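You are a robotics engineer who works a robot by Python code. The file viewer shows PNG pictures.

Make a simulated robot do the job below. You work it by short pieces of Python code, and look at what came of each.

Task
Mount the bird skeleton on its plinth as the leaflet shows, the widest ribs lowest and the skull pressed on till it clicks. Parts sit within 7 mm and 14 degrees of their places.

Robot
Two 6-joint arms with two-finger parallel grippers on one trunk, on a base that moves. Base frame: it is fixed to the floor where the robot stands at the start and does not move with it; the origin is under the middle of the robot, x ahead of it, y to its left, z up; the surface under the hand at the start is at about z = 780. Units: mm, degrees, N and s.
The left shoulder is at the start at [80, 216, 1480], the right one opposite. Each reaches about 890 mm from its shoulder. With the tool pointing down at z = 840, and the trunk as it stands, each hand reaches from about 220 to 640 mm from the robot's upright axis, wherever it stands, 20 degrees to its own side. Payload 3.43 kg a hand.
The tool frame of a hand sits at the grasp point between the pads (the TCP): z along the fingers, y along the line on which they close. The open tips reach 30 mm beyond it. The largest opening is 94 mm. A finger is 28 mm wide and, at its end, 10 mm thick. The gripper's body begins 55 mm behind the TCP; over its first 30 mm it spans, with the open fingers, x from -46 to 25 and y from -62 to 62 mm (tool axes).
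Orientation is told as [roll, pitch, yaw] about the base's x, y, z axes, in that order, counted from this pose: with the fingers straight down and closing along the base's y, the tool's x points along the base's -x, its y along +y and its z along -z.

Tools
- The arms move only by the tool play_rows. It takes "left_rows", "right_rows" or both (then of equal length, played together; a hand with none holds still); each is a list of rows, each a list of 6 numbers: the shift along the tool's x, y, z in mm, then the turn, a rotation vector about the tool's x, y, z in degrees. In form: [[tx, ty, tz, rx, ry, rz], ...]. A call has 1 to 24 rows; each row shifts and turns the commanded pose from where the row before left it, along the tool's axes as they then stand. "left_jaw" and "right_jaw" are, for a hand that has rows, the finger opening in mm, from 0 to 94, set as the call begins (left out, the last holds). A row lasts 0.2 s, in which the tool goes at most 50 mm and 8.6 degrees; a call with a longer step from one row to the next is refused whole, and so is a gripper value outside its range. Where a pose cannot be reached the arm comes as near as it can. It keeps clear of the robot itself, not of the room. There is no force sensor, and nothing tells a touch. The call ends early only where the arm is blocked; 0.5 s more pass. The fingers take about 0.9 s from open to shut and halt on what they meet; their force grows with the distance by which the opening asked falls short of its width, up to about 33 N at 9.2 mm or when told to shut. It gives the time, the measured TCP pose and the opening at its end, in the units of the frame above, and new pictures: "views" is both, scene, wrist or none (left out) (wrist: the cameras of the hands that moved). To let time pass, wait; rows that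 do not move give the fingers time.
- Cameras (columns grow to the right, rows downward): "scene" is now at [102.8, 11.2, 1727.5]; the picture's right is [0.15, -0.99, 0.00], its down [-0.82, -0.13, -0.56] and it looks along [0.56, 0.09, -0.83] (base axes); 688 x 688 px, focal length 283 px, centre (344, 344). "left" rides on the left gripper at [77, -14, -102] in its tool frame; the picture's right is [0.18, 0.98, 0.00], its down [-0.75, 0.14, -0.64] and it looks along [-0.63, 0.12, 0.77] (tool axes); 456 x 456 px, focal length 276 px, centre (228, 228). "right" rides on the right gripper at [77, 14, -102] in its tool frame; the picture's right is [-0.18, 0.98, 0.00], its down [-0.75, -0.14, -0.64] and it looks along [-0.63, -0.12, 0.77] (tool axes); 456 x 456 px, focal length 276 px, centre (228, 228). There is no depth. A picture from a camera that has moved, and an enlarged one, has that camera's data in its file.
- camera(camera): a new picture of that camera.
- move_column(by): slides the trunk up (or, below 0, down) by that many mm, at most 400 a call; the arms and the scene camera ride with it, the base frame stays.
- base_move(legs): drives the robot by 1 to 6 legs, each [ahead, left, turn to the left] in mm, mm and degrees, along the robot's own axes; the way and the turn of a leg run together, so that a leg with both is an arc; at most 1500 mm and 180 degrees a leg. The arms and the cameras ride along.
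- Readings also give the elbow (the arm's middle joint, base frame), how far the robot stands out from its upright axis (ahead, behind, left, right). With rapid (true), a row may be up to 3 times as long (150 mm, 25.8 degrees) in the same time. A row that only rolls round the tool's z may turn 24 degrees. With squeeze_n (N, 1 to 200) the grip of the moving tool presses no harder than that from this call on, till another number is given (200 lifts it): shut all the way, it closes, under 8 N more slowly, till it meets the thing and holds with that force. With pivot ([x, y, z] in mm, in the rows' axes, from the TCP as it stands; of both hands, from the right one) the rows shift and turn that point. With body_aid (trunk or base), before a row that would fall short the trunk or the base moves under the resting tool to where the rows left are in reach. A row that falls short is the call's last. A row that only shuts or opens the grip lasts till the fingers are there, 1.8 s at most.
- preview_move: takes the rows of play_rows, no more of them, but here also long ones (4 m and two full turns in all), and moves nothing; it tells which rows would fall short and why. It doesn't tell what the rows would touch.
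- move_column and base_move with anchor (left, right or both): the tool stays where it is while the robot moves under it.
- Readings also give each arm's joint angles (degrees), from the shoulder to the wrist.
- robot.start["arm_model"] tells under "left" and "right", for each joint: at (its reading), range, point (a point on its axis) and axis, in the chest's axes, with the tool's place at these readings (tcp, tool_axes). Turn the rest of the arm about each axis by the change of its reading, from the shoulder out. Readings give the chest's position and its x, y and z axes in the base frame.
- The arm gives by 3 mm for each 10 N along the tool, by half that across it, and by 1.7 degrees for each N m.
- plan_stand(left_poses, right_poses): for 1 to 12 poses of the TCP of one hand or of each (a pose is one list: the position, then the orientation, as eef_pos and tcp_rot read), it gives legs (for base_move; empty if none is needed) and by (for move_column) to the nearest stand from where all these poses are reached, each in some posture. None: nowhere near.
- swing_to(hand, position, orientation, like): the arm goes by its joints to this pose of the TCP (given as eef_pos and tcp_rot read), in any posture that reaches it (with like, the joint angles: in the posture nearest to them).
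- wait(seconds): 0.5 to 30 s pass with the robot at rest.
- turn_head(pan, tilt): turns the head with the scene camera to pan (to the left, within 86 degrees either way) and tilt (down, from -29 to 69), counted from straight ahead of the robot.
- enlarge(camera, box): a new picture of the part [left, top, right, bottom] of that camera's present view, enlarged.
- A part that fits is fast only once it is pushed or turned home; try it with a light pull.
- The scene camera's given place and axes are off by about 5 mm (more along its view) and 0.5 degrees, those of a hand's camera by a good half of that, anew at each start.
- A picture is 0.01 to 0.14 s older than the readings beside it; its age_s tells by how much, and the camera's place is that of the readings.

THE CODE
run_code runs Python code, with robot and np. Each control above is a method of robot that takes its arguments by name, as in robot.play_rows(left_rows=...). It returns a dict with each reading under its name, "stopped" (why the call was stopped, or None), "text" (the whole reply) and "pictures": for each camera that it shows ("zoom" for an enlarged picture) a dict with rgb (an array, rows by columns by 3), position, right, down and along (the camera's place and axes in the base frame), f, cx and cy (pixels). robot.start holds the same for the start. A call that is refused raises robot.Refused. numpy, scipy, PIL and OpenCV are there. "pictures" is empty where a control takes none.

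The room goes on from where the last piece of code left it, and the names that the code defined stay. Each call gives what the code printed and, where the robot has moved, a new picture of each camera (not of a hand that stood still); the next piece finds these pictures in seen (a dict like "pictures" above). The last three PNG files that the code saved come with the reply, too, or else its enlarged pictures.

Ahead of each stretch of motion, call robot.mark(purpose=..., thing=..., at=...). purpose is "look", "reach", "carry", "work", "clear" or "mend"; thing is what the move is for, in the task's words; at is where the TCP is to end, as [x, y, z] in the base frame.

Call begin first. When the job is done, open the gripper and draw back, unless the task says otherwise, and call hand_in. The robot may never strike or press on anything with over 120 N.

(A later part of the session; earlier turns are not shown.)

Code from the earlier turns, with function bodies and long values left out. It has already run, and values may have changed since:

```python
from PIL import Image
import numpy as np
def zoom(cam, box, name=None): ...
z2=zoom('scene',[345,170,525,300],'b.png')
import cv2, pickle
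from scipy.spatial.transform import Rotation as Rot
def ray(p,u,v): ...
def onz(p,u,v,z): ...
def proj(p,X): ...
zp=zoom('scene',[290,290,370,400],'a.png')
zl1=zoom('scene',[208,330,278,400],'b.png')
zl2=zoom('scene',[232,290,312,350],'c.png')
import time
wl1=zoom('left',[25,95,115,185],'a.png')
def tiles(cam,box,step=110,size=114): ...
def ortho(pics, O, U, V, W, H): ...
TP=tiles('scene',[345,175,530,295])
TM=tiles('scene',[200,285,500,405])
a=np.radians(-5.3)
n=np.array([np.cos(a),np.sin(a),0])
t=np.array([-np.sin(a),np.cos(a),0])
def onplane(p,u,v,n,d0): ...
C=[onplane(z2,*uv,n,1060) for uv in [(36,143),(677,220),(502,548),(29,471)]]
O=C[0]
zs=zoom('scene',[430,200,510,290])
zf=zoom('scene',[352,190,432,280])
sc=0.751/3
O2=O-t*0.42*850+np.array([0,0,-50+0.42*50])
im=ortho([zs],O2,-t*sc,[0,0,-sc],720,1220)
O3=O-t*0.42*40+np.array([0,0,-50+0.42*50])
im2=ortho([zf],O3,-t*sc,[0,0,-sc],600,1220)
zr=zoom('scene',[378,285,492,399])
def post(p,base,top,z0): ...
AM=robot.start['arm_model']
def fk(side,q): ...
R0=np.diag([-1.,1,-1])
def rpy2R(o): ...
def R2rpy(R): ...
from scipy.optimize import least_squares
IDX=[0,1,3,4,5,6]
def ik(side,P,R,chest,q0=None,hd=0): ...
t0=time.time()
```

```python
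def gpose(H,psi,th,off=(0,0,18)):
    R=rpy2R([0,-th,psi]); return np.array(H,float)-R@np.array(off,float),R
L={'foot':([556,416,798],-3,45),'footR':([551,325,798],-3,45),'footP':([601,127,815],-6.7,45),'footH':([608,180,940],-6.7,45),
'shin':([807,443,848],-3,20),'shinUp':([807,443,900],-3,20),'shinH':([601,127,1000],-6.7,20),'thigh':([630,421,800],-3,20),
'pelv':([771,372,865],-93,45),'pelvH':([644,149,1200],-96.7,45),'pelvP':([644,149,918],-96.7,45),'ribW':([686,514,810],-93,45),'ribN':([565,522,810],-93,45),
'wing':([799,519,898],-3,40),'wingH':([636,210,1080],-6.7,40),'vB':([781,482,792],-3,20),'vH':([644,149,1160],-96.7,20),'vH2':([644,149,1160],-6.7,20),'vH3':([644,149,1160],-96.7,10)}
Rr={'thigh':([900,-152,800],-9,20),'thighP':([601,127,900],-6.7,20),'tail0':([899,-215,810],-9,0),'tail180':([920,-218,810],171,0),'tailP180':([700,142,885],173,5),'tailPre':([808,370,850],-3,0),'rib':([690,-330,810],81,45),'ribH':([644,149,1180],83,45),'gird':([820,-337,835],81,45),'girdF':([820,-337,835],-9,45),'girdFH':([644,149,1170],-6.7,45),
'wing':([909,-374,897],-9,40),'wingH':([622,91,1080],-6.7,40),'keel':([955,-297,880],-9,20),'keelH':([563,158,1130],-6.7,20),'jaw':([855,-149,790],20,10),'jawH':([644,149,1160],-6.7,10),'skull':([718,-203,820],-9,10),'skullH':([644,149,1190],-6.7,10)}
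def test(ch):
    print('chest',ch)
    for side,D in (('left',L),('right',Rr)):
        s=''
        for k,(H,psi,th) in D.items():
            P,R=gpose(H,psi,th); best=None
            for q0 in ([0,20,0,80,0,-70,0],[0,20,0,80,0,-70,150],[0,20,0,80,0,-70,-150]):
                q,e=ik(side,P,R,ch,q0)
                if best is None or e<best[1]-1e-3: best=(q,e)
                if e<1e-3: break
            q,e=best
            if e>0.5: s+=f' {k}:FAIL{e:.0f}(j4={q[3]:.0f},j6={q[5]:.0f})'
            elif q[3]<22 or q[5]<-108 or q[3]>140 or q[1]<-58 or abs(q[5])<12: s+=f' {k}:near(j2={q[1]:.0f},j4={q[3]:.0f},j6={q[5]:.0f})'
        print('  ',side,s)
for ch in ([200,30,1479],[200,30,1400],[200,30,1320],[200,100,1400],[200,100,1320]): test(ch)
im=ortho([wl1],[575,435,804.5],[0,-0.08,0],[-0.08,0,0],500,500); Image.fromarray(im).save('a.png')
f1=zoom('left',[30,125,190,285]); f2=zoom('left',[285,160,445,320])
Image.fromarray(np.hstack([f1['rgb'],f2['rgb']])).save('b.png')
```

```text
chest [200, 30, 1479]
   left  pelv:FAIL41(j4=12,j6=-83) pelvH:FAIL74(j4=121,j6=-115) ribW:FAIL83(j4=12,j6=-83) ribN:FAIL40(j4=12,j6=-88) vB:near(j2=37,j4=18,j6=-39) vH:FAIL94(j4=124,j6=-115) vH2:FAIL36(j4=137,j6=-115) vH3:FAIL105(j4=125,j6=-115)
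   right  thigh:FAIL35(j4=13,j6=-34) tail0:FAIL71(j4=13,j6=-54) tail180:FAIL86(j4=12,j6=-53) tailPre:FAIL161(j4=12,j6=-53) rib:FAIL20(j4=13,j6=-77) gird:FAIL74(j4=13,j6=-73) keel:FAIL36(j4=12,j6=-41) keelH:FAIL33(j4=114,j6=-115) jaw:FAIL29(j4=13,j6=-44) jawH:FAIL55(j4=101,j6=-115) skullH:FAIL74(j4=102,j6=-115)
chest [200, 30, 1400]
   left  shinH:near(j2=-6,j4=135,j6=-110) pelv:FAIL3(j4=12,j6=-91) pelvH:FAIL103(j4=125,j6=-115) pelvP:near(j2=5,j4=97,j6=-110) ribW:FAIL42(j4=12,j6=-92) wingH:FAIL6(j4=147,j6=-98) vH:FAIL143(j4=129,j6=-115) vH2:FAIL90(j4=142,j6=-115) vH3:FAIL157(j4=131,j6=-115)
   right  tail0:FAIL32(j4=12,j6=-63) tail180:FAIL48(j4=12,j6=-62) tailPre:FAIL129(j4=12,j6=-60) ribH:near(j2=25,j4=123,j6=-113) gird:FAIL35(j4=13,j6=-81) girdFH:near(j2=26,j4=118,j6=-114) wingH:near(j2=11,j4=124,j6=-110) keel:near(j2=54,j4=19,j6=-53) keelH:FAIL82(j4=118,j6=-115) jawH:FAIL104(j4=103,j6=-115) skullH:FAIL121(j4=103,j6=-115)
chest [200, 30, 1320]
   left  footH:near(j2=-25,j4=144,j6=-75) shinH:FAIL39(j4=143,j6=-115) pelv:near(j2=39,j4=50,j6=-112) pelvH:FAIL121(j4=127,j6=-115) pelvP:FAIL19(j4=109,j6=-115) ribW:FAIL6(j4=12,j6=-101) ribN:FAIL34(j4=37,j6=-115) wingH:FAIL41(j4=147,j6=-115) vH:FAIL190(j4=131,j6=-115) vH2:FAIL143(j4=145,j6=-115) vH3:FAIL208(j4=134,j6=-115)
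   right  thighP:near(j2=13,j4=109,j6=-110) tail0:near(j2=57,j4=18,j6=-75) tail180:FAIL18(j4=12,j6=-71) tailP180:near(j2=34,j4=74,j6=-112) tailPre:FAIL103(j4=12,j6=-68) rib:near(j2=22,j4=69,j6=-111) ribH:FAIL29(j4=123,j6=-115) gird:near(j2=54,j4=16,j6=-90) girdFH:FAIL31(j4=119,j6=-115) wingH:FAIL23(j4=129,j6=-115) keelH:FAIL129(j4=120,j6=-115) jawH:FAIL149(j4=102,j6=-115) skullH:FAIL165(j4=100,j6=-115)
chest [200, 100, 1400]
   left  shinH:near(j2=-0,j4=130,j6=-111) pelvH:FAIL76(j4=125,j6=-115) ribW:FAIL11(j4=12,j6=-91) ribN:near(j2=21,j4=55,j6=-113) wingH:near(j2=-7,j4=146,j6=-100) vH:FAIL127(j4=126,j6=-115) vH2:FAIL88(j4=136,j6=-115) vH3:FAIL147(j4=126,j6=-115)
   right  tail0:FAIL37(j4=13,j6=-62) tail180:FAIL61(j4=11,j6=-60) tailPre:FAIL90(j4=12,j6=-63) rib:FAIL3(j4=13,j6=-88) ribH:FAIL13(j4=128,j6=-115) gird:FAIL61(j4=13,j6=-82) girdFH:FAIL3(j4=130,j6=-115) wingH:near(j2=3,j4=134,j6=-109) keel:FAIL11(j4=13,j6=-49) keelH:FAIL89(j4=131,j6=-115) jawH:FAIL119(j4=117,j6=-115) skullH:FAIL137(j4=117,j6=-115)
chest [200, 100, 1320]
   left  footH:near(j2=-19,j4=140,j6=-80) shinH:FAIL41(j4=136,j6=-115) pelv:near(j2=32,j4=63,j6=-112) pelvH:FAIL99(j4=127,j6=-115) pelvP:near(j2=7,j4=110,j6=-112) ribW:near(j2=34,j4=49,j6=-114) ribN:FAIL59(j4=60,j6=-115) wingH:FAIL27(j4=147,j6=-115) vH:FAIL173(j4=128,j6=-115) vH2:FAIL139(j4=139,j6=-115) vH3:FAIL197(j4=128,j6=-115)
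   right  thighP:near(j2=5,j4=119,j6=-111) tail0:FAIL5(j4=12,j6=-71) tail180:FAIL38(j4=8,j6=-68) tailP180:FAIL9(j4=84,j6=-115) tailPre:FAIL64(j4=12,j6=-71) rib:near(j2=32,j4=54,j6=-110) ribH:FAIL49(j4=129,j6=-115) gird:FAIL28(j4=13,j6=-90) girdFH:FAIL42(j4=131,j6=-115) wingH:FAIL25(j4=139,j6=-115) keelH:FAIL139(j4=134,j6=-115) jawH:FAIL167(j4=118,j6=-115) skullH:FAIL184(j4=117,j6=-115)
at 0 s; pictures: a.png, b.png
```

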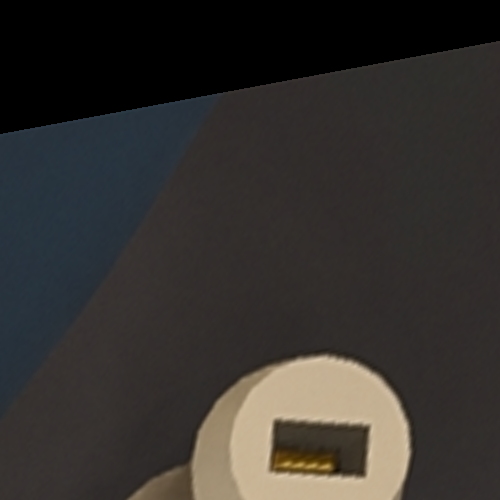

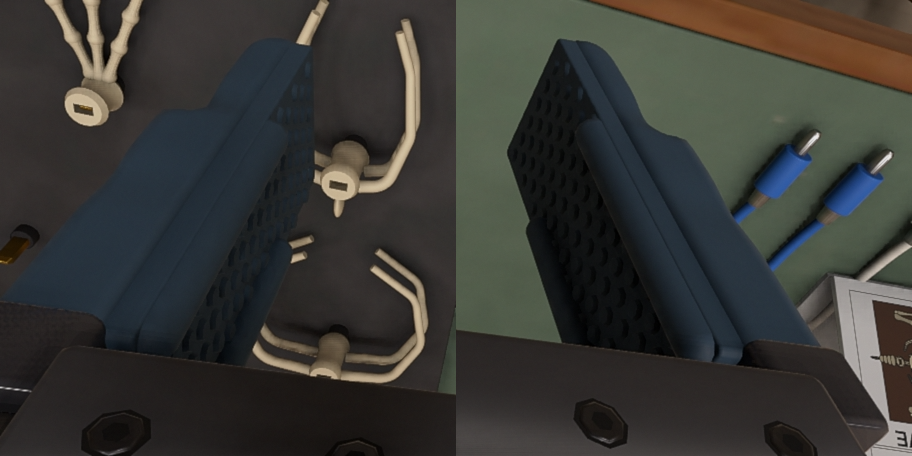

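```python
def _prep(side):
    m=AM[side]; q=np.zeros(7); p,R,pts=fk(side,q)
    S=pts[1]; E=pts[3]; W=pts[5]
    # axes at zero
    ax=[]; Rr_=np.eye(3)
    for i in range(7):
        a=np.array(m['axis'][i],float)
        if i==2: ax.append(a); continue
        a/=np.linalg.norm(a); ax.append(Rr_@a)
        Rr_=Rr_@Rot.from_rotvec(a*np.radians(-m['at'][i])).as_matrix()
    return S,E,W,p,R,np.array(ax)
for s in ('left','right'): print(s,_prep(s))
PR={s:_prep(s) for s in ('left','right')}
def rotm(a,ang):
    a=a/np.linalg.norm(a); K=np.array([[0,-a[2],a[1]],[a[2],0,-a[0]],[-a[1],a[0],0]]); return np.eye(3)+np.sin(ang)*K+(1-np.cos(ang))*K@K
def aik(side,P,R,chest,hd=0,flip=False):
    S,E,W0,p0,Rz,ax=PR[side]
    H=rotm(np.array([0,0,1.]),np.radians(hd)); P=H.T@(np.array(P)-np.array(chest)); R=H.T@R
    W=P-R[:,2]*205; d=W-S
    az=np.arctan2(d[1],d[0]); r=np.hypot(d[0],d[1]); D=np.hypot(r,d[2])
    u=E-S; v=W0-E; L1=np.hypot(u[0],u[2]); L2=np.hypot(v[0],v[2])
    if D>L1+L2-0.5 or D<abs(L1-L2)+1: return None
    a0=np.arctan2(u[2],u[0]); b0=np.arctan2(v[2],v[0])
    g=np.arctan2(d[2],r); al=np.arccos((L1*L1+D*D-L2*L2)/(2*L1*D)); be=np.arccos((L2*L2+D*D-L1*L1)/(2*L2*D))
    j2=g-al-a0; j4=g+be-b0-j2
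    Rf=rotm(np.array([0,0,1.]),az)@rotm(np.array([0,-1.,0]),j2+j4)
    M=Rf.T@R@Rz.T  # = Rz(j5) R(-y,j6) Rz(j7)
    e=Rot.from_matrix(M).as_euler('ZYZ',degrees=True)  # middle >=0 => j6<=0
    j5,j6,j7=e[0],-e[1],e[2]
    if flip: j5,j6,j7=(j5+360)%360-180,-j6,(j7+360)%360-180
    return np.array([np.degrees(az)*(1 if side=='left' else -1),np.degrees(j2),0,np.degrees(j4),j5,j6,j7])
print(aik('left',[600,150,900],rpy2R([0,-45,-6]),[200,0,1380]))
print(aik('right',[600,150,900],rpy2R([0,-45,-6]),[200,0,1380]),ik('right',[600,150,900],rpy2R([0,-45,-6]),[200,0,1380]))
```

```text
left (array([ 79.7 , 215.52,   0.2 ]), array([ 116.78,  215.54, -362.18]), array([  79.82,  215.6 , -679.74]), array([  79.88,  215.52, -884.74]), array([[-1.,  0.,  0.],
       [ 0.,  1., -0.],
       [-0., -0., -1.]]), array([[-0., -0.,  1.],
       [ 0., -1., -0.],
       [ 0.,  0.,  0.],
       [ 0., -1., -0.],
       [-0., -0.,  1.],
       [-0., -1., -0.],
       [-0.,  0.,  1.]]))
right (array([  79.7, -215.8,    0.2]), array([ 116.8 , -215.71, -362.18]), array([  79.76, -215.66, -679.72]), array([  79.77, -215.65, -884.72]), array([[-1., -0.,  0.],
       [-0.,  1.,  0.],
       [-0.,  0., -1.]]), array([[ 0.,  0., -1.],
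       [ 0., -1., -0.],
       [ 0.,  0.,  0.],
       [ 0., -1., -0.],
       [ 0.,  0., -1.],
       [ 0., -1., -0.],
       [ 0.,  0., -1.]]))
[-15.96 -27.85   0.   124.93  -8.82 -52.86  12.44]
[-65.19  10.15   0.    89.19  42.33 -83.67 -70.02] (array([-65.19,  10.15,   0.  ,  89.17, -42.33, -83.67,  70.03]), np.float64(1.4521408731967585e-11))
at 0 s; pictures: none, as the robot has not moved
```

```python
_aik=aik
def aik(side,P,R,chest,hd=0,flip=False):
    q=_aik(side,P,R,chest,hd,flip)
    if q is not None and side=='right': q[4]*=-1; q[6]*=-1
    return q
def margin(q):
    if q is None: return -99
    return min(107-abs(q[0]),q[1]+66,124-q[1],(q[3]-18)*0.6,147-q[3],164-abs(q[4]),115-abs(q[5]),172-abs(q[6]))
def gp(H,psi,th,B=False,off=(0,0,18)):
    R=rpy2R([0,-th,psi])
    if B: R=R@np.diag([-1.,-1,1])
    return np.array(H,float)-R@np.array(off,float),R
ZS=np.arange(1200,1509,22.)
def zr_(side,poses,xy,hd=0):
    ms=np.array([min(margin(aik(side,P,R,[xy[0],xy[1],z],hd)) for P,R in poses) for z in ZS])
    ok=ZS[ms>2]
    return (f'{ok.min():.0f}-{ok.max():.0f}' if len(ok) else f'NO{ms.max():.0f}')
def jobs(th=45):
    J=[]
    up=lambda H,d:[H[0],H[1],H[2]+d]
    def add(side,n,Hp,ps,Hq,pq,dz,th,B=False):
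        J.append((side,n,[gp(Hp,ps,th,B),gp(up(Hp,50),ps,th,B)],[gp(Hq,pq,th,B),gp(up(Hq,dz),pq,th,B)]))
    add('left','foot',[556,416,798],-3,[608,180,815],-6.7,130,45)
    add('left','foot2',[551,325,798],-3,[601,127,815],-6.7,130,45)
    add('left','shin',[807,443,848],-3,[608,180,880],-6.7,110,30)
    add('left','thigh',[630,421,800],-3,[608,180,900],-6.7,40,25)
    add('left','pelv',[771,372,860],-3,[644,149,915],-6.7,280,45)
    add('left','ribW',[660,560,805],-3,[622,197,945],-6.7,220,45)
    add('left','ribN',[535,522,805],-3,[615,152,1000],-6.7,160,45)
    add('left','wing',[799,519,898],-3,[636,210,1028],-6.7,50,40)
    add('left','vB',[781,482,792],80,[644,149,1043],-6.7,120,45)
    add('left','vB-',[781,482,792],-3,[644,149,1043],83,120,45)
    add('right','thigh',[900,-152,800],-9,[601,127,900],-6.7,40,25)
    add('right','tailB',[920,-218,810],-9,[700,142,885],-6.7,40,0,True)
    add('right','tailA',[905,-216,810],-9,[810,370,850],-3,40,0)
    add('right','rib',[660,-330,805],-9,[615,152,970],-6.7,190,45)
    add('right','gird',[820,-337,835],-9,[644,149,1025],-6.7,140,45)
    add('right','wing',[909,-374,897],-9,[622,91,1028],-6.7,50,40)
    add('right','keel',[955,-297,880],-9,[563,158,1020],-6.7,50,35)
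    add('right','vD',[696,-243,792],-9,[644,149,1080],83,80,45)
    add('right','jaw',[855,-149,792],20,[644,149,1110],-6.7,50,35)
    add('right','skull',[718,-203,820],-9,[644,149,1140],-6.7,50,35)
    return J
J=jobs()
for xy in [(120,0),(160,0),(200,0),(160,80),(160,-80),(200,-80)]:
    print(xy)
    print('  '+'; '.join(f'{s[0]}:{n} {zr_(s,a,xy)} > {zr_(s,b,xy)}' for s,n,a,b in J))
```

```text
(120, 0)
  l:foot 1200-1508 > 1222-1508; l:foot2 1200-1508 > 1222-1508; l:shin 1200-1442 > 1310-1508; l:thigh 1200-1508 > 1288-1508; l:pelv 1200-1508 > 1420-1508; l:ribW 1200-1442 > 1420-1508; l:ribN 1200-1508 > 1420-1508; l:wing 1200-1464 > 1332-1508; l:vB 1200-1310 > 1398-1508; l:vB- 1200-1398 > NO-10; r:thigh 1200-1288 > 1288-1508; r:tailB NO-99 > 1266-1398; r:tailA NO-99 > NO-99; r:rib 1200-1508 > 1354-1508; r:gird 1200-1464 > 1332-1508; r:wing 1200-1420 > 1332-1508; r:keel 1200-1310 > 1376-1508; r:vD 1200-1508 > 1332-1508; r:jaw 1200-1376 > 1398-1508; r:skull 1200-1508 > 1442-1508
(160, 0)
  l:foot 1200-1508 > 1288-1508; l:foot2 1222-1508 > 1288-1508; l:shin 1200-1486 > 1332-1508; l:thigh 1222-1508 > 1310-1508; l:pelv 1200-1508 > 1486-1508; l:ribW 1200-1464 > 1486-1508; l:ribN 1200-1508 > 1486-1508; l:wing 1200-1508 > 1376-1508; l:vB 1200-1376 > 1442-1508; l:vB- 1200-1420 > NO-13; r:thigh 1200-1354 > 1310-1508; r:tailB NO-99 > 1310-1442; r:tailA NO-99 > NO-99; r:rib 1200-1508 > 1398-1508; r:gird 1200-1508 > 1376-1508; r:wing 1200-1464 > 1354-1508; r:keel 1200-1398 > 1398-1508; r:vD 1200-1508 > 1354-1508; r:jaw 1200-1442 > 1442-1508; r:skull 1200-1508 > 1464-1508
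(200, 0)
  l:foot 1200-1508 > 1332-1508; l:foot2 1244-1508 > 1332-1508; l:shin 1200-1508 > 1376-1508; l:thigh 1222-1508 > 1310-1508; l:pelv 1200-1508 > NO-1; l:ribW 1200-1486 > NO-1; l:ribN 1200-1508 > NO-0; l:wing 1200-1508 > 1442-1508; l:vB 1200-1420 > 1508-1508; l:vB- 1200-1464 > NO-16; r:thigh 1200-1420 > 1332-1508; r:tailB NO1 > 1332-1508; r:tailA 1200-1288 > NO-99; r:rib 1200-1508 > 1420-1508; r:gird 1200-1508 > 1398-1508; r:wing 1200-1508 > 1376-1508; r:keel 1200-1442 > 1420-1508; r:vD 1200-1508 > 1376-1508; r:jaw 1200-1464 > 1464-1508; r:skull 1200-1508 > 1508-1508
(160, 80)
  l:foot 1200-1508 > 1266-1508; l:foot2 1244-1508 > 1222-1508; l:shin 1200-1508 > 1332-1508; l:thigh 1222-1508 > 1310-1508; l:pelv 1200-1508 > 1420-1508; l:ribW 1200-1508 > 1486-1508; l:ribN 1200-1508 > 1442-1508; l:wing 1200-1508 > 1354-1508; l:vB 1200-1376 > 1398-1508; l:vB- 1200-1464 > NO-16; r:thigh 1200-1376 > 1310-1508; r:tailB NO-99 > 1354-1508; r:tailA NO-99 > NO-99; r:rib 1200-1508 > 1420-1508; r:gird 1200-1486 > 1398-1508; r:wing 1200-1420 > 1376-1508; r:keel 1200-1354 > 1420-1508; r:vD 1200-1508 > 1398-1508; r:jaw 1200-1420 > 1464-1508; r:skull 1200-1508 > 1486-1508
(160, -80)
  l:foot 1200-1508 > 1288-1508; l:foot2 1200-1508 > 1310-1508; l:shin 1200-1420 > 1332-1508; l:thigh 1200-1508 > 1310-1508; l:pelv 1200-1508 > 1486-1508; l:ribW 1200-1398 > 1486-1508; l:ribN 1200-1486 > 1508-1508; l:wing 1200-1420 > 1354-1508; l:vB 1200-1354 > 1464-1508; l:vB- 1200-1376 > NO-8; r:thigh 1200-1332 > 1266-1508; r:tailB NO-99 > 1222-1354; r:tailA NO-99 > NO-99; r:rib 1200-1508 > 1354-1508; r:gird 1200-1508 > 1310-1508; r:wing 1200-1486 > 1332-1508; r:keel 1200-1398 > 1376-1508; r:vD 1200-1508 > 1266-1508; r:jaw 1200-1420 > 1398-1508; r:skull 1200-1508 > 1420-1508
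(200, -80)
  l:foot 1200-1508 > 1332-1508; l:foot2 1200-1508 > 1332-1508; l:shin 1200-1464 > 1354-1508; l:thigh 1222-1508 > 1310-1508; l:pelv 1200-1508 > NO-1; l:ribW 1200-1420 > NO1; l:ribN 1200-1508 > NO-1; l:wing 1200-1464 > 1420-1508; l:vB 1200-1398 > 1508-1508; l:vB- 1200-1398 > NO-10; r:thigh 1200-1398 > 1310-1508; r:tailB 1200-1244 > 1266-1398; r:tailA 1200-1288 > NO-99; r:rib 1200-1508 > 1376-1508; r:gird 1200-1508 > 1354-1508; r:wing 1200-1508 > 1376-1508; r:keel 1200-1464 > 1398-1508; r:vD 1200-1508 > 1310-1508; r:jaw 1200-1464 > 1442-1508; r:skull 1200-1508 > 1464-1508
at 0 s; pictures: none, as the robot has not moved
```

```python
J=jobs()
J=[j for j in J if not j[1].startswith('tail')]
J.append(('right','tailA',[gp([910,-217,810],-9,18),gp([910,-217,850],-9,18)],[gp([815,370,838],-3,18),gp([815,370,875],-3,18)]))
J.append(('right','vD2',[gp([696,-243,792],-9,30),gp([696,-243,850],-9,30)],[gp([644,149,1080],83,30),gp([644,149,1160],83,30)]))
J.append(('left','vB2',[gp([781,482,792],-3,45),gp([781,482,850],-3,45)],[gp([644,149,1043],-97,45),gp([644,149,1160],-97,45)]))
J.append(('left','pelvS',[gp([771,372,860],-93,50),gp([771,372,900],-93,50)],[gp([644,149,915],-97,50),gp([644,149,1190],-97,50)]))
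for xy in [(170,160),(170,200),(185,170),(190,200)]:
    print(xy)
    print('  '+'; '.join(f'{s[0]}:{n} {zr_(s,a,xy)} > {zr_(s,b,xy)}' for s,n,a,b in J))
```

```text
(170, 160)
  l:foot 1244-1508 > 1200-1508; l:foot2 1244-1508 > 1200-1508; l:shin 1200-1508 > 1332-1508; l:thigh 1222-1508 > 1310-1508; l:pelv 1200-1508 > 1420-1508; l:ribW 1200-1508 > 1398-1508; l:ribN 1222-1508 > 1398-1508; l:wing 1200-1508 > 1354-1508; l:vB 1200-1398 > 1398-1508; l:vB- 1200-1508 > NO-19; r:thigh 1200-1376 > 1332-1508; r:rib 1200-1508 > 1420-1508; r:gird 1200-1464 > 1420-1508; r:wing 1200-1398 > 1376-1508; r:keel 1200-1332 > 1420-1508; r:vD 1200-1508 > 1464-1508; r:jaw 1200-1420 > 1464-1508; r:skull 1200-1508 > 1508-1508; r:tailA 1200-1310 > 1200-1222; r:vD2 1200-1508 > NO-2; l:vB2 1200-1508 > 1508-1508; l:pelvS 1310-1398 > 1508-1508
(170, 200)
  l:foot 1244-1508 > 1200-1508; l:foot2 1244-1508 > 1200-1508; l:shin 1200-1508 > 1332-1508; l:thigh 1222-1508 > 1310-1508; l:pelv 1200-1508 > 1420-1508; l:ribW 1200-1508 > 1398-1508; l:ribN 1244-1508 > 1398-1508; l:wing 1200-1508 > 1354-1508; l:vB 1200-1398 > 1376-1508; l:vB- 1200-1508 > NO-18; r:thigh 1200-1354 > 1310-1508; r:rib 1200-1508 > 1420-1508; r:gird 1200-1442 > 1420-1508; r:wing 1200-1354 > 1354-1508; r:keel 1200-1310 > 1420-1508; r:vD 1200-1508 > 1486-1508; r:jaw 1200-1398 > 1464-1508; r:skull 1200-1508 > 1508-1508; r:tailA 1200-1288 > 1200-1288; r:vD2 1200-1508 > NO-4; l:vB2 1200-1508 > 1464-1508; l:pelvS 1288-1398 > 1464-1508
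(185, 170)
  l:foot 1266-1508 > 1200-1508; l:foot2 1266-1508 > 1200-1508; l:shin 1200-1508 > 1332-1508; l:thigh 1222-1508 > 1310-1508; l:pelv 1200-1508 > 1420-1508; l:ribW 1200-1508 > 1420-1508; l:ribN 1222-1508 > 1398-1508; l:wing 1200-1508 > 1354-1508; l:vB 1200-1420 > 1398-1508; l:vB- 1200-1508 > NO-20; r:thigh 1200-1398 > 1332-1508; r:rib 1200-1508 > 1420-1508; r:gird 1200-1464 > 1420-1508; r:wing 1200-1398 > 1376-1508; r:keel 1200-1354 > 1420-1508; r:vD 1200-1508 > 1464-1508; r:jaw 1200-1442 > 1486-1508; r:skull 1200-1508 > 1508-1508; r:tailA 1200-1332 > 1200-1288; r:vD2 1200-1508 > NO-3; l:vB2 1200-1508 > 1508-1508; l:pelvS 1310-1420 > 1508-1508
(190, 200)
  l:foot 1266-1508 > 1200-1508; l:foot2 1244-1508 > 1200-1508; l:shin 1200-1508 > 1332-1508; l:thigh 1222-1508 > 1310-1508; l:pelv 1200-1508 > 1420-1508; l:ribW 1200-1508 > 1420-1508; l:ribN 1244-1508 > 1398-1508; l:wing 1200-1508 > 1354-1508; l:vB 1200-1420 > 1398-1508; l:vB- 1200-1508 > NO-20; r:thigh 1200-1398 > 1332-1508; r:rib 1200-1508 > 1420-1508; r:gird 1200-1442 > 1420-1508; r:wing 1200-1376 > 1398-1508; r:keel 1200-1332 > 1420-1508; r:vD 1200-1508 > 1508-1508; r:jaw 1200-1420 > 1486-1508; r:skull 1200-1508 > 1508-1508; r:tailA 1200-1332 > 1200-1332; r:vD2 1200-1508 > NO-5; l:vB2 1200-1508 > 1486-1508; l:pelvS 1310-1420 > 1464-1508
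at 0 s; pictures: none, as the robot has not moved
```

```python
LOG=[]
def keep(r,tag=''):
    global ST
    ST=r; LOG.append((tag,{k:v for k,v in r.items() if k not in('pictures','text')}))
    return r
keep(robot.start,'start')
V0={'sceneTM':TM,'zp':zp,'zl1':zl1,'zl2':zl2,'zr':zr}
V0['left']=[zoom('left',b) for b in ([20,90,110,180],[115,115,205,205],[105,190,195,280],[0,180,76,256])]
V0['right']=[zoom('right',b) for b in ([140,205,230,295],[200,205,290,295],[255,205,335,285],[195,135,275,215])]
robot.mark(purpose='reach',thing='foot',at=[545,416,815])
r=keep(robot.base_move(legs=[[180,185,0]]),'base')
print(r['text'])
```

```text
time: 2.4
left_eef_pos: [611.7, 770.8, 1007.2]
left_tcp_rot: [0.1, -0.1, -0.2]
left_opening: 94.0
left_joint angles: [47.3, 26.8, 0.0, 76.5, 0.0, -103.4, -47.3]
left_elbow: [396.0, 538.7, 1173.4]
right_eef_pos: [607.4, 4.4, 1004.7]
right_tcp_rot: [0.0, -0.2, -0.1]
right_opening: 93.8
right_joint angles: [-7.1, 1.0, 0.0, 112.3, 0.0, -113.3, 7.0]
right_elbow: [302.4, -29.4, 1118.3]
trunk travel left (down, up): [-811.0, 29.0]
robot x, y, heading: [183.5, 179.8, -0.2]
stands out: [481.0, 389.0, 654.0, 360.0]
chest position: [180.3, 178.6, 1479.6]
chest axes: [[1.0, -0.003, 0.0011], [0.003, 1.0, 0.0014], [-0.0011, -0.0014, 1.0]]
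head pan, tilt: [8.7, 55.8]
at 2 s; pictures: scene, right, left, 041_zoom.png, 042_zoom.png, 043_zoom.png
```

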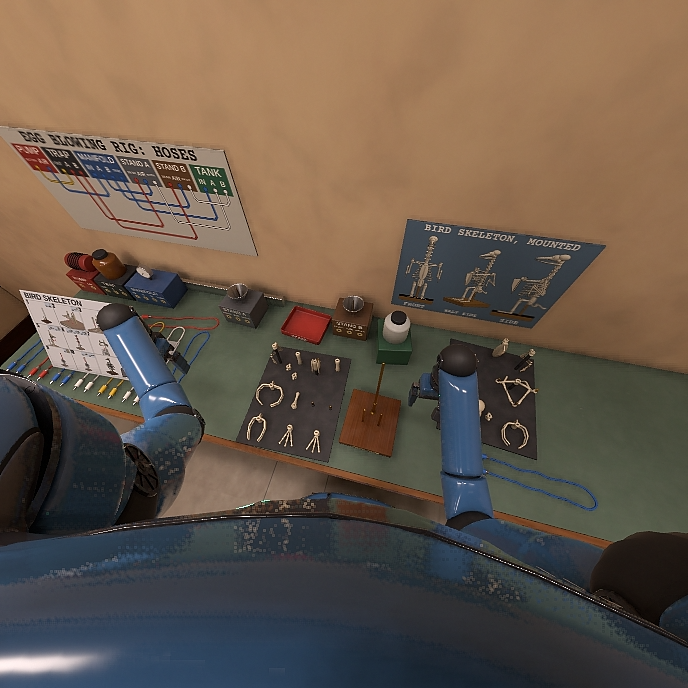

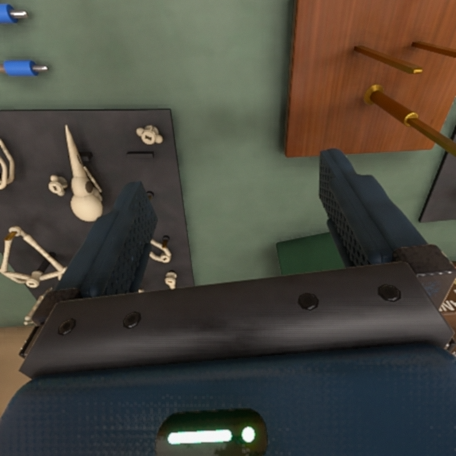

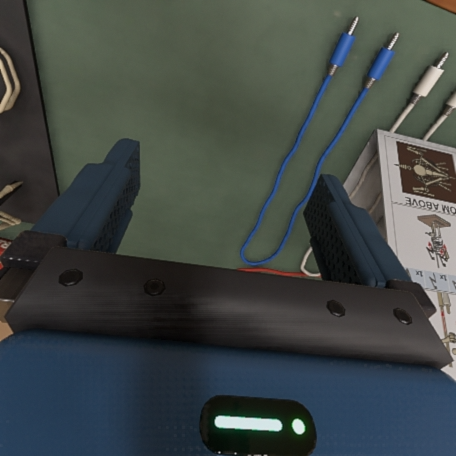

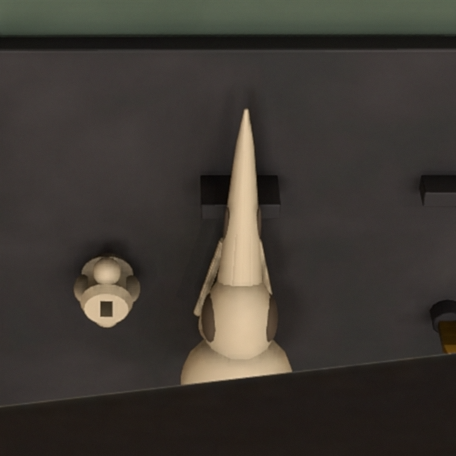

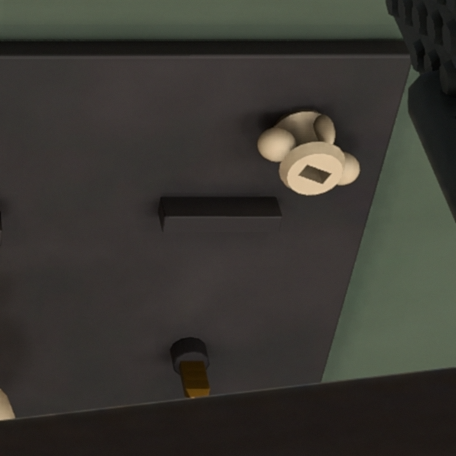

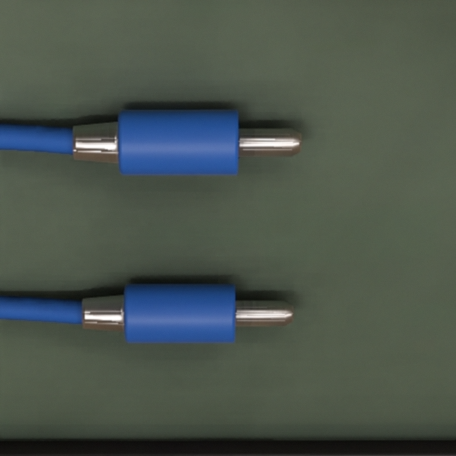

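```python
def show(pics,name='a.png',cols=3,rot=False):
    ims=[(p['rgb'] if isinstance(p,dict) else p) for p in pics]
    if rot: ims=[np.ascontiguousarray(i[::-1,::-1]) for i in ims]
    h=max(i.shape[0] for i in ims); w=max(i.shape[1] for i in ims)
    cols=min(cols,len(ims)); rows=(len(ims)+cols-1)//cols
    out=np.zeros((rows*h,cols*w,3),np.uint8)
    for k,i in enumerate(ims):
        out[(k//cols)*h:(k//cols)*h+i.shape[0],(k%cols)*w:(k%cols)*w+i.shape[1]]=i
    Image.fromarray(out).save(name)
V1={}
V1['right']=[zoom('right',b) for b in ([350,25,426,101],[380,80,456,156],[110,95,186,171],[35,160,111,236],[0,220,76,296],[120,220,196,296])]
show(V1['right'],'a.png')
V1['left']=[zoom('left',b) for b in ([376,130,456,210],[376,200,456,280])]
show(V1['left'],'b.png',rot=True)
V1['scene']=[zoom('scene',b) for b in ([45,320,135,410],)]
show(V1['scene'],'c.png')
def fkw(r,side):
    p,R,_=fk(side,r[side+'_joint angles']); C=np.array(r['chest axes']).T
    return np.array(r['chest position'])+C@p, C@R
for t_,r in LOG:
    for s in ('left','right'):
        p,R=fkw(r,s); print(t_,s,p-np.array(r[s+'_eef_pos']),R2rpy(R)-r[s+'_tcp_rot'])
for s in ('left','right'):
    p=V1[s][0]; R=rpy2R(ST[s+'_tcp_rot']); print(s,R.T@(p['position']-np.array(ST[s+'_eef_pos'])),(R.T@np.array([p['right'],p['down'],p['along']]).T).T.round(4).tolist())
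```

```text
start left [ 0.29 -0.76 -0.29] [ 0.1 -0.  -0. ]
start right [ 0.55  0.48 -0.12] [0.01 0.01 0.1 ]
base left [-0.96  0.21 -0.74] [-0.09  0.09  0.03]
base right [-0.35  1.09  0.24] [0.09 0.13 0.03]
left [  77.18  -13.89 -101.06] [[0.1841, 0.9829, -0.0013], [-0.7552, 0.1407, -0.64], [-0.629, 0.1189, 0.7683]]
right [  77.87   15.66 -101.67] [[-0.1843, 0.9829, -0.0013], [-0.7545, -0.1423, -0.6408], [-0.6299, -0.1171, 0.7677]]
at 2 s; pictures: a.png, b.png, c.png
```

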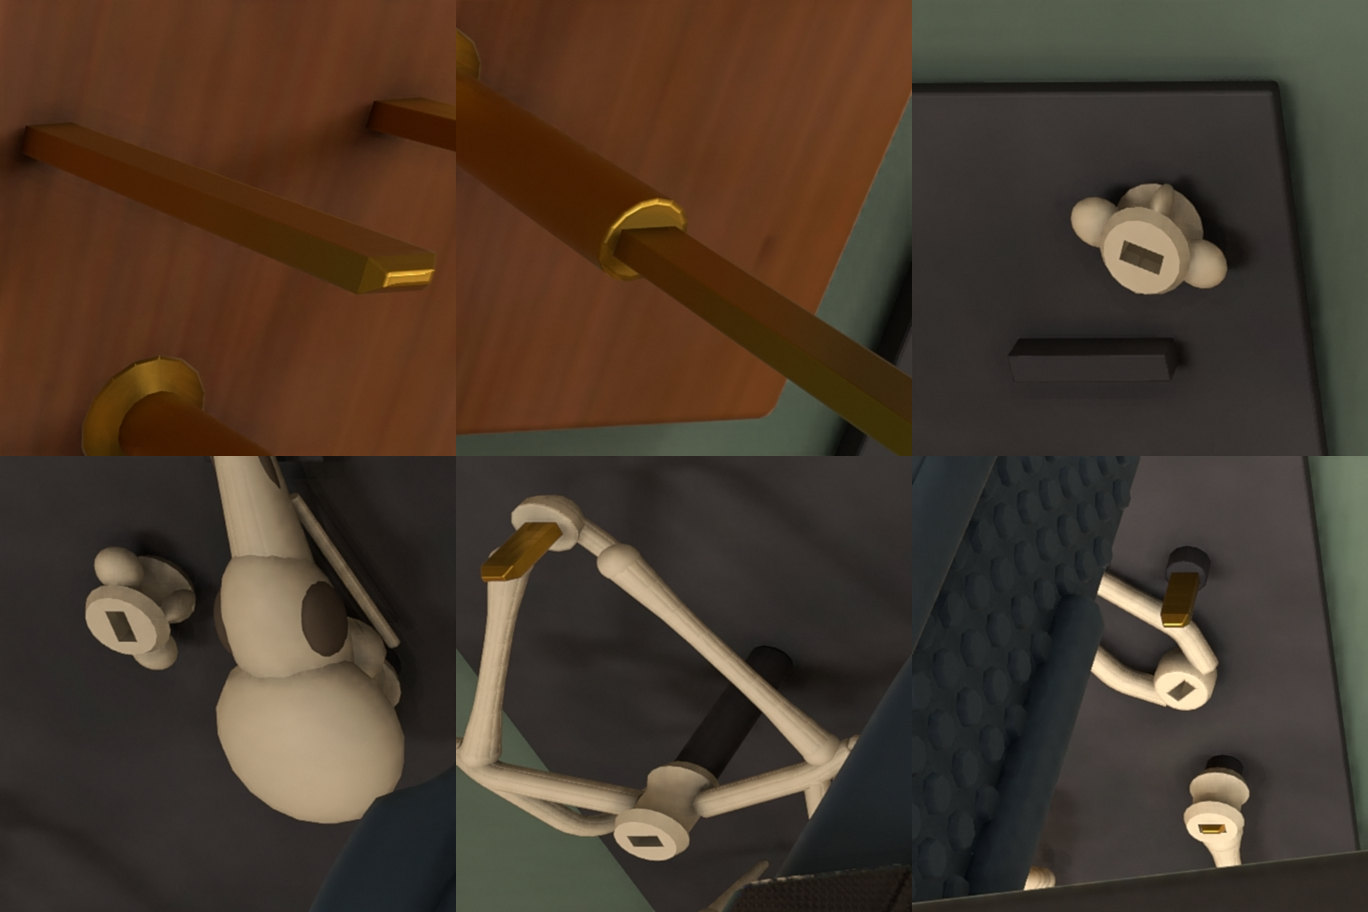

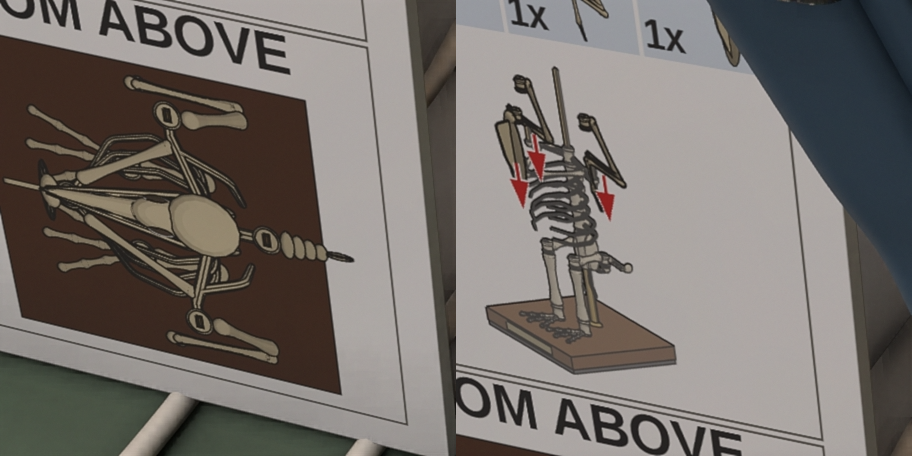

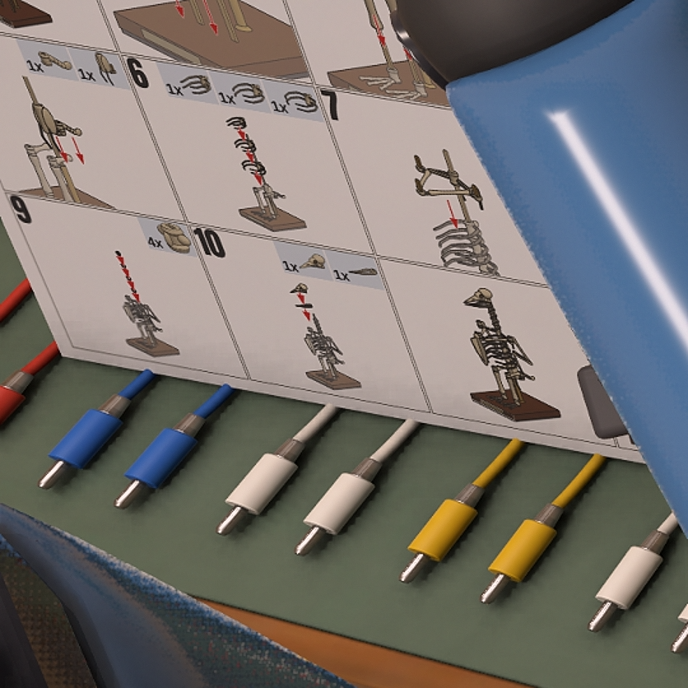

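```python
def camT(p):
    M=np.array([p['right'],p['down'],p['along']]).T
    U,_,Vt=np.linalg.svd(M); return np.array(p['position'],float),U@Vt
P0=robot.start['pictures']; P1=seen
np.set_printoptions(precision=3, suppress=True)
for a,b in (('left','right'),('scene','left'),('scene','right')):
    for P in (P0,P1):
        pa,Ra=camT(P[a]); pb,Rb=camT(P[b])
        print(a,b,Ra.T@(pb-pa),np.linalg.norm(pb-pa).round(2),Rot.from_matrix(Ra.T@Rb).as_rotvec(degrees=True))
print(P1['scene']['position'],P1['right']['position'],V1['right'][0]['position'],V1['right'][3]['position'])
rr=robot.enlarge(camera='right',box=[380,50,456,126]); print({k:v for k,v in rr.items() if k!='pictures'})
show([np.zeros((8,8,3),np.uint8)])
```

```text
left right [-722.786 -105.774  -89.158] 735.91 [  0.046 -13.644  16.236]
left right [-723.75  -106.001  -88.619] 736.82 [ -0.174 -13.61   16.162]
scene left [-523.724   73.649  699.988] 877.32 [ -1.895  -9.02  178.301]
scene left [-523.231   73.923  700.254] 877.26 [ -1.859  -8.769 178.338]
scene right [203.248 168.643 636.391] 689.02 [ -16.722    8.183 -163.527]
scene right [204.633 169.186 636.666] 689.81 [ -16.747    8.274 -163.587]
[ 282.5  189.3 1727.7] [ 529.2   20.2 1106.1] [ 529.2   20.2 1106.1] [ 529.2   20.2 1106.1]
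{'stopped': None, 'text': '6.00 times; it has an f, cx and cy of its own', '6.00 times; it has an f, cx and cy of its own': ''}
at 2 s; pictures: a.png
```

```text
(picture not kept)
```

```python
NOM={'left':(np.array([77,-14,-102.]),np.array([[0.1842,0.9829,0],[-0.7545,0.1414,-0.641],[-0.63,0.118,0.7675]]).T),
     'right':(np.array([77,14,-102.]),np.array([[-0.1842,0.9829,0],[-0.7545,-0.1414,-0.641],[-0.63,-0.118,0.7675]]).T)}
for s in NOM:
    U,_,Vt=np.linalg.svd(NOM[s][1]); NOM[s]=(NOM[s][0],U@Vt)
def withpose(p,pos,R):
    q=dict(p); q.update(position=np.array(pos,float),right=R[:,0],down=R[:,1],along=R[:,2]); return q
FT={'left':[zoom('left',b) for b in ([85,130,161,206],[285,165,361,241])],'right':[zoom('right',b) for b in ([95,172,171,248],[300,140,376,216])]}
def grid(p,step=50):
    im=np.array(p['rgb'] if isinstance(p,dict) else p).copy()
    for k in range(step,im.shape[1],step):
        for j in range(step,im.shape[0],step):
            cv2.drawMarker(im,(k,j),(0,255,255),cv2.MARKER_CROSS,5,1)
    return im
def gam(p,g=0.55):
    im=p['rgb'] if isinstance(p,dict) else p
    return (255*(im/255.)**g).astype(np.uint8)
show([grid(gam(p)) for p in FT['left']+FT['right']],'a.png',2)
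```

```text
at 2 s; pictures: a.png
```

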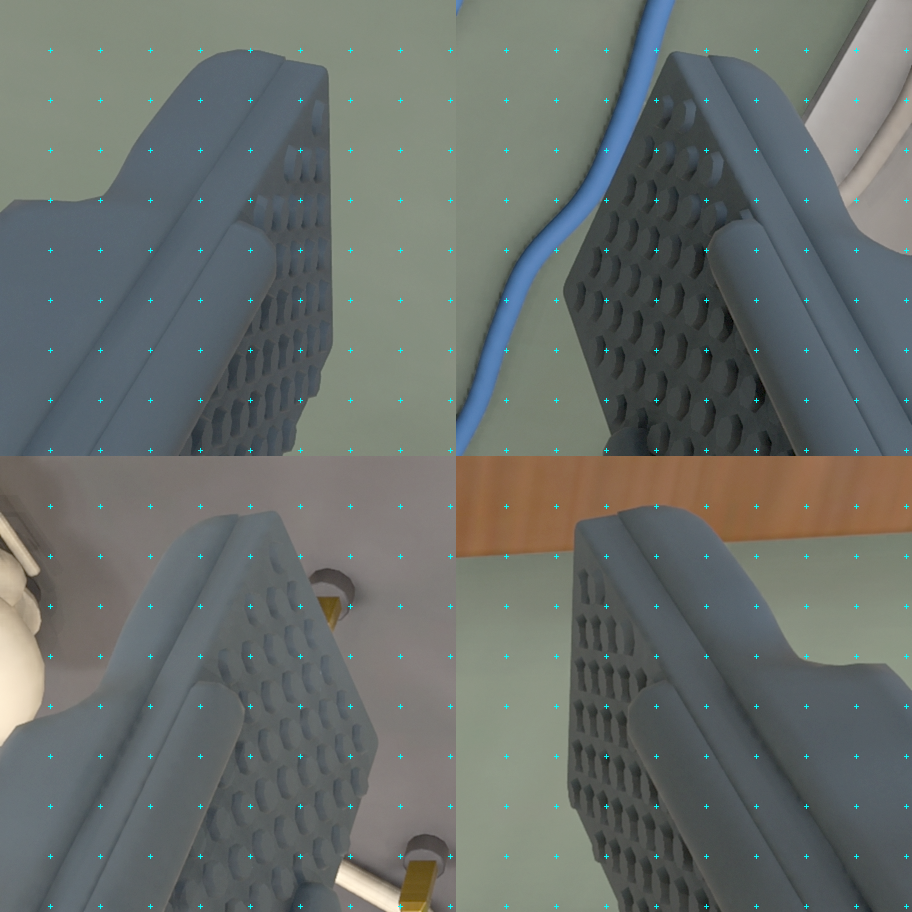

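```python
FC={'left':[((329,67),(333,346)),((673-456,51),(563-456,291))],'right':[((277,511-456),(379,742-456)),((576-456,521-456),(567-456,787-456))]}
for s in ('left','right'):
    for k,sg in ((0,-1),(1,1)):
        p=withpose(FT[s][k],*NOM[s])
        print(s,sg,[onplane(p,*uv,np.array([0,1.,0]),sg*47) for uv in FC[s][k]])
p=withpose(FT['left'][1],*NOM['left'])
print('rim',onplane(p,745-456,212,np.array([0,1.,0]),47),onplane(p,762-456,222,np.array([0,1.,0]),47))
def line_close(o1,d1,o2,d2):
    A=np.array([d1,-d2]).T; s=np.linalg.lstsq(A,o2-o1,rcond=None)[0]
    return (o1+d1*s[0]+o2+d2*s[1])/2, np.linalg.norm(o1+d1*s[0]-o2-d2*s[1])
# rim nose by mirror symmetry
pa=withpose(FT['left'][0],*NOM['left'])
for ua,ub in (((275,255),(710-456,255)),((235,222),(762-456,222)),((284,57),(709-456,56)),((104,196),(858-456,232))):
    o1,d1=ray(pa,*ua); o2,d2=ray(p,*ub); m=np.array([1,-1,1.])
    print(line_close(o1*m,d1*m,o2,d2))
zg=zoom('scene',[400,355,470,425]); zg2=zoom('scene',[140,315,205,380]); show([gam(zg,.7),gam(zg2,.7)])
```

```text
left -1 [array([ 15.171, -47.   ,  30.824]), array([-11.882, -47.   ,  30.431])]
left 1 [array([16.528, 47.   , 27.187]), array([-10.331,  47.   ,  27.508])]
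right -1 [array([  9.924, -47.   ,  30.462]), array([-17.261, -47.   ,  30.332])]
right 1 [array([13.492, 47.   , 23.217]), array([-12.49 ,  47.   ,  23.737])]
rim [15.336 47.     3.982] [16.383 47.     1.128]
(array([15.03 , 42.98 , -1.086]), np.float64(1.45565679153308))
(array([18.199, 45.259, -1.766]), np.float64(0.19758775563387077))
(array([18.121, 48.894, 24.449]), np.float64(0.3518144558001204))
(array([16.34 , 55.178,  2.124]), np.float64(0.0953201097862698))
at 2 s; pictures: a.png
```

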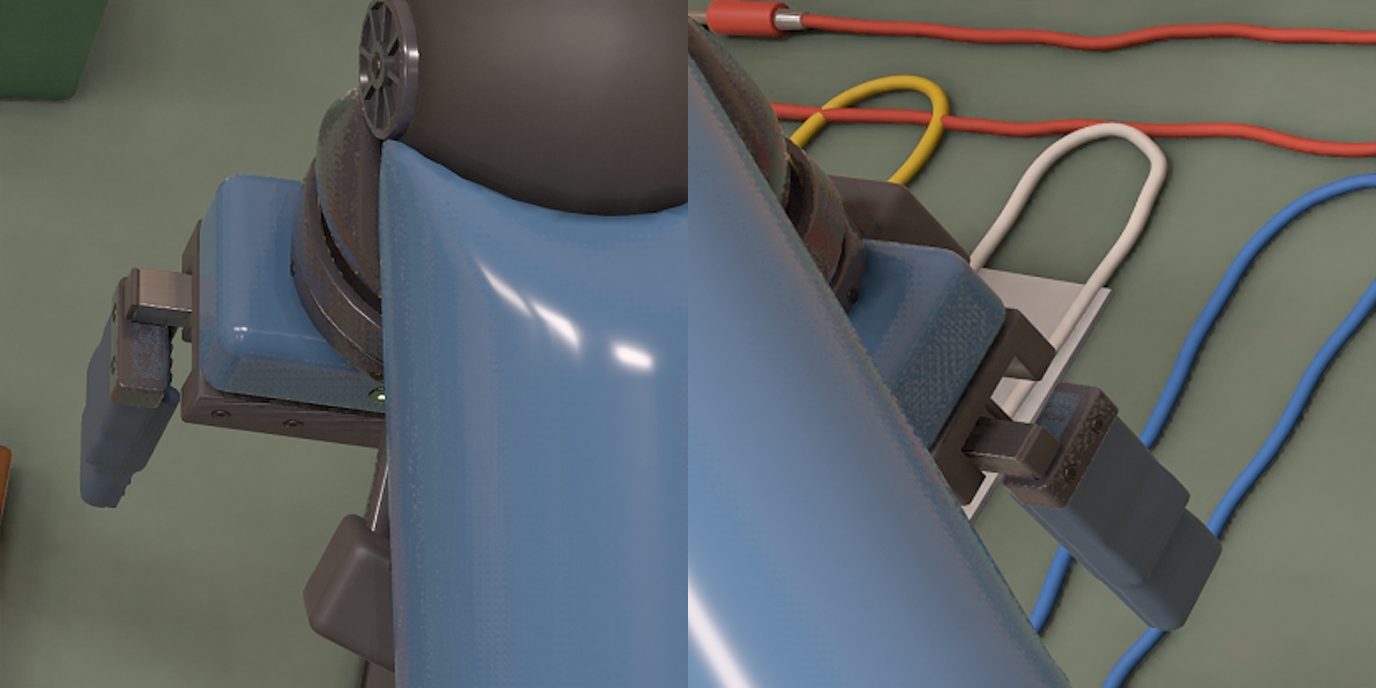

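```python
def zoomat(cam,X,size=None,ref=None):
    ref=ref or CUR[cam]
    size=size or (115 if cam=='scene' else 76); N=688 if cam=='scene' else 456
    uv=proj(ref,X); x=int(np.clip(round(uv[0]-size/2),0,N-size)); y=int(np.clip(round(uv[1]-size/2),0,N-size))
    return zoom(cam,[x,y,x+size,y+size])
CUR=dict(seen)
def slot(p,X,rad=18,res=0.1,dbg=None,pose=None):
    q=p if pose is None else withpose(p,*pose)
    n=int(2*rad/res); O=np.array(X,float)+[rad,rad,0]
    im=ortho([q],O,[0,-res,0],[-res,0,0],n,n)
    g=cv2.GaussianBlur(im[...,2].astype(np.float32),(0,0),1.0)
    hi=np.percentile(g,97); best=None
    for fr in (0.72,0.62,0.82):
        m=(g<hi*fr).astype(np.uint8)
        nl,lab,stt,cen=cv2.connectedComponentsWithStats(m,connectivity=4)
        for i in range(1,nl):
            x,y,w,h,a=stt[i]; A=a*res*res
            if x==0 or y==0 or x+w==n or y+h==n or not 18<A<48: continue
            pts=np.argwhere(lab==i)[:,::-1].astype(np.float32)
            rect=cv2.minAreaRect(pts); (cx,cy),(rw,rh),an=rect
            if a/((rw+1)*(rh+1))<0.72 or max(rw,rh)*res>10.5: continue
            d=np.hypot(cx-n/2,cy-n/2)
            if best is None or d<best[0]: best=(d,rect,pts)
        if best: break
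    if best is None:
        if dbg is not None: dbg.append(im)
        return None
    (cx,cy),(rw,rh),an=best[1]
    if rw<rh: rw,rh,an=rh,rw,an+90
    an=(an+90)%180-90
    Y=O+np.array([-cy*res,-cx*res,0])
    if dbg is not None:
        v=im.copy(); cv2.polylines(v,[cv2.boxPoints(best[1]).round().astype(np.int32)],True,(255,0,0),1); dbg.append(v)
    uv=proj(q,Y)
    return dict(X=Y,yaw=-an,w=(rw+1)*res,h=(rh+1)*res,n=np.array([(uv[0]-p['cx'])/p['f'],(uv[1]-p['cy'])/p['f']]))
PT=dict(footL=[556,416,805],footR=[550,323,805],ribN=[565,522,817],ribW=[686,514,819],thighL=[630,420,806],vA=[746,450,801],vB=[781,481,801],wingL=[799,519,904],shin1=[807,443,857],shin2=[800,296,857],pelvis=[771,372,876],
 thighR=[900,-152,805],tail=[899,-214,815],wingR=[909,-373,904],girdle=[820,-337,842],vC=[653,-98,801],vD=[695,-242,801],jaw=[854,-149,794],ribM=[690,-350,818],keel=[962,-300,885])
PT={k:np.array(v,float) for k,v in PT.items()}
S1=tiles('scene',[240,335,350,450])+tiles('scene',[470,335,545,450])+[zoom('scene',[325,350,440,465])]
def bestpic(pics,X):
    b=None
    for p in pics:
        uv=proj(p,X); h,w=p['rgb'].shape[:2]; m=min(uv[0],uv[1],w-uv[0],h-uv[1])
        if m>12 and (b is None or m>b[0]): b=(m,p)
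    return b and b[1]
print(onz(S1[-2],*proj(S1[-2],onz(seen['scene'],517,422,818)),818))
PT['ribM']=onz(seen['scene'],517,422,818)
views={'s0':TM+[zr,zl1,zl2],'s1':S1,'l0':V0['left'],'r0':V0['right'],'r1':V1['right']}
DET={}; dbg=[]
for vn,pics in views.items():
    for k,X in PT.items():
        p=bestpic(pics,X)
        if p is None: continue
        d=[]; s=slot(p,X,dbg=d)
        if s: DET[vn,k]=s; dbg.append(cv2.putText(cv2.resize(d[0],(150,150),interpolation=cv2.INTER_AREA),vn+k,(2,12),0,0.45,(0,255,0)))
for k in PT: print(k,[(vn,DET[vn,k]['X'][:2].round(1).tolist(),round(DET[vn,k]['yaw'],1)) for vn in views if (vn,k) in DET])
print([(vk,round(s['w'],2),round(s['h'],2)) for vk,s in DET.items() if vk[0][0]!='s'])
show(dbg,'a.png',9)
```

```text
[ 673.65 -323.58  818.  ]
footL [('s0', [555.3, 416.6], -3.3), ('s1', [551.0, 412.0], -3.5)]
footR [('s0', [550.3, 325.1], -1.5), ('s1', [546.0, 320.4], -3.8)]
ribN [('s0', [564.7, 522.2], -1.8), ('s1', [560.9, 518.1], -2.6)]
ribW [('s0', [686.6, 515.3], -1.8), ('s1', [682.8, 511.1], -3.5)]
thighL [('s0', [630.9, 420.6], -2.9), ('s1', [627.4, 416.8], -3.6)]
vA [('s0', [746.1, 449.9], 82.8), ('s1', [742.2, 445.7], 83.4)]
vB [('s0', [779.8, 480.7], 83.0), ('s1', [775.9, 476.4], 81.3)]
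wingL [('s0', [799.4, 520.0], -0.0), ('s1', [795.5, 515.7], -1.5)]
shin1 [('s0', [807.0, 443.5], -3.7), ('s1', [802.7, 439.0], -3.5)]
shin2 [('s0', [799.4, 296.0], -3.9), ('s1', [794.9, 291.4], -3.7)]
pelvis [('s0', [771.7, 371.2], -3.6), ('s1', [767.8, 367.1], -1.8)]
thighR [('s0', [900.0, -153.0], -9.8)]
tail [('s0', [899.6, -215.5], -10.5)]
wingR [('s0', [907.7, -373.5], -9.9), ('s1', [901.7, -378.6], -11.9)]
girdle [('s0', [822.6, -337.9], -9.8), ('s1', [816.1, -343.5], -9.9)]
vC [('s0', [651.4, -98.0], -34.4)]
vD [('s0', [693.9, -242.0], 79.8), ('s1', [689.1, -246.3], 78.7)]
jaw [('s0', [854.5, -149.1], 32.2)]
ribM [('s1', [665.2, -324.4], -10.9)]
keel [('s0', [962.6, -300.6], -11.3), ('s1', [955.4, -306.8], -9.9)]
[]
at 2 s; pictures: a.png
```

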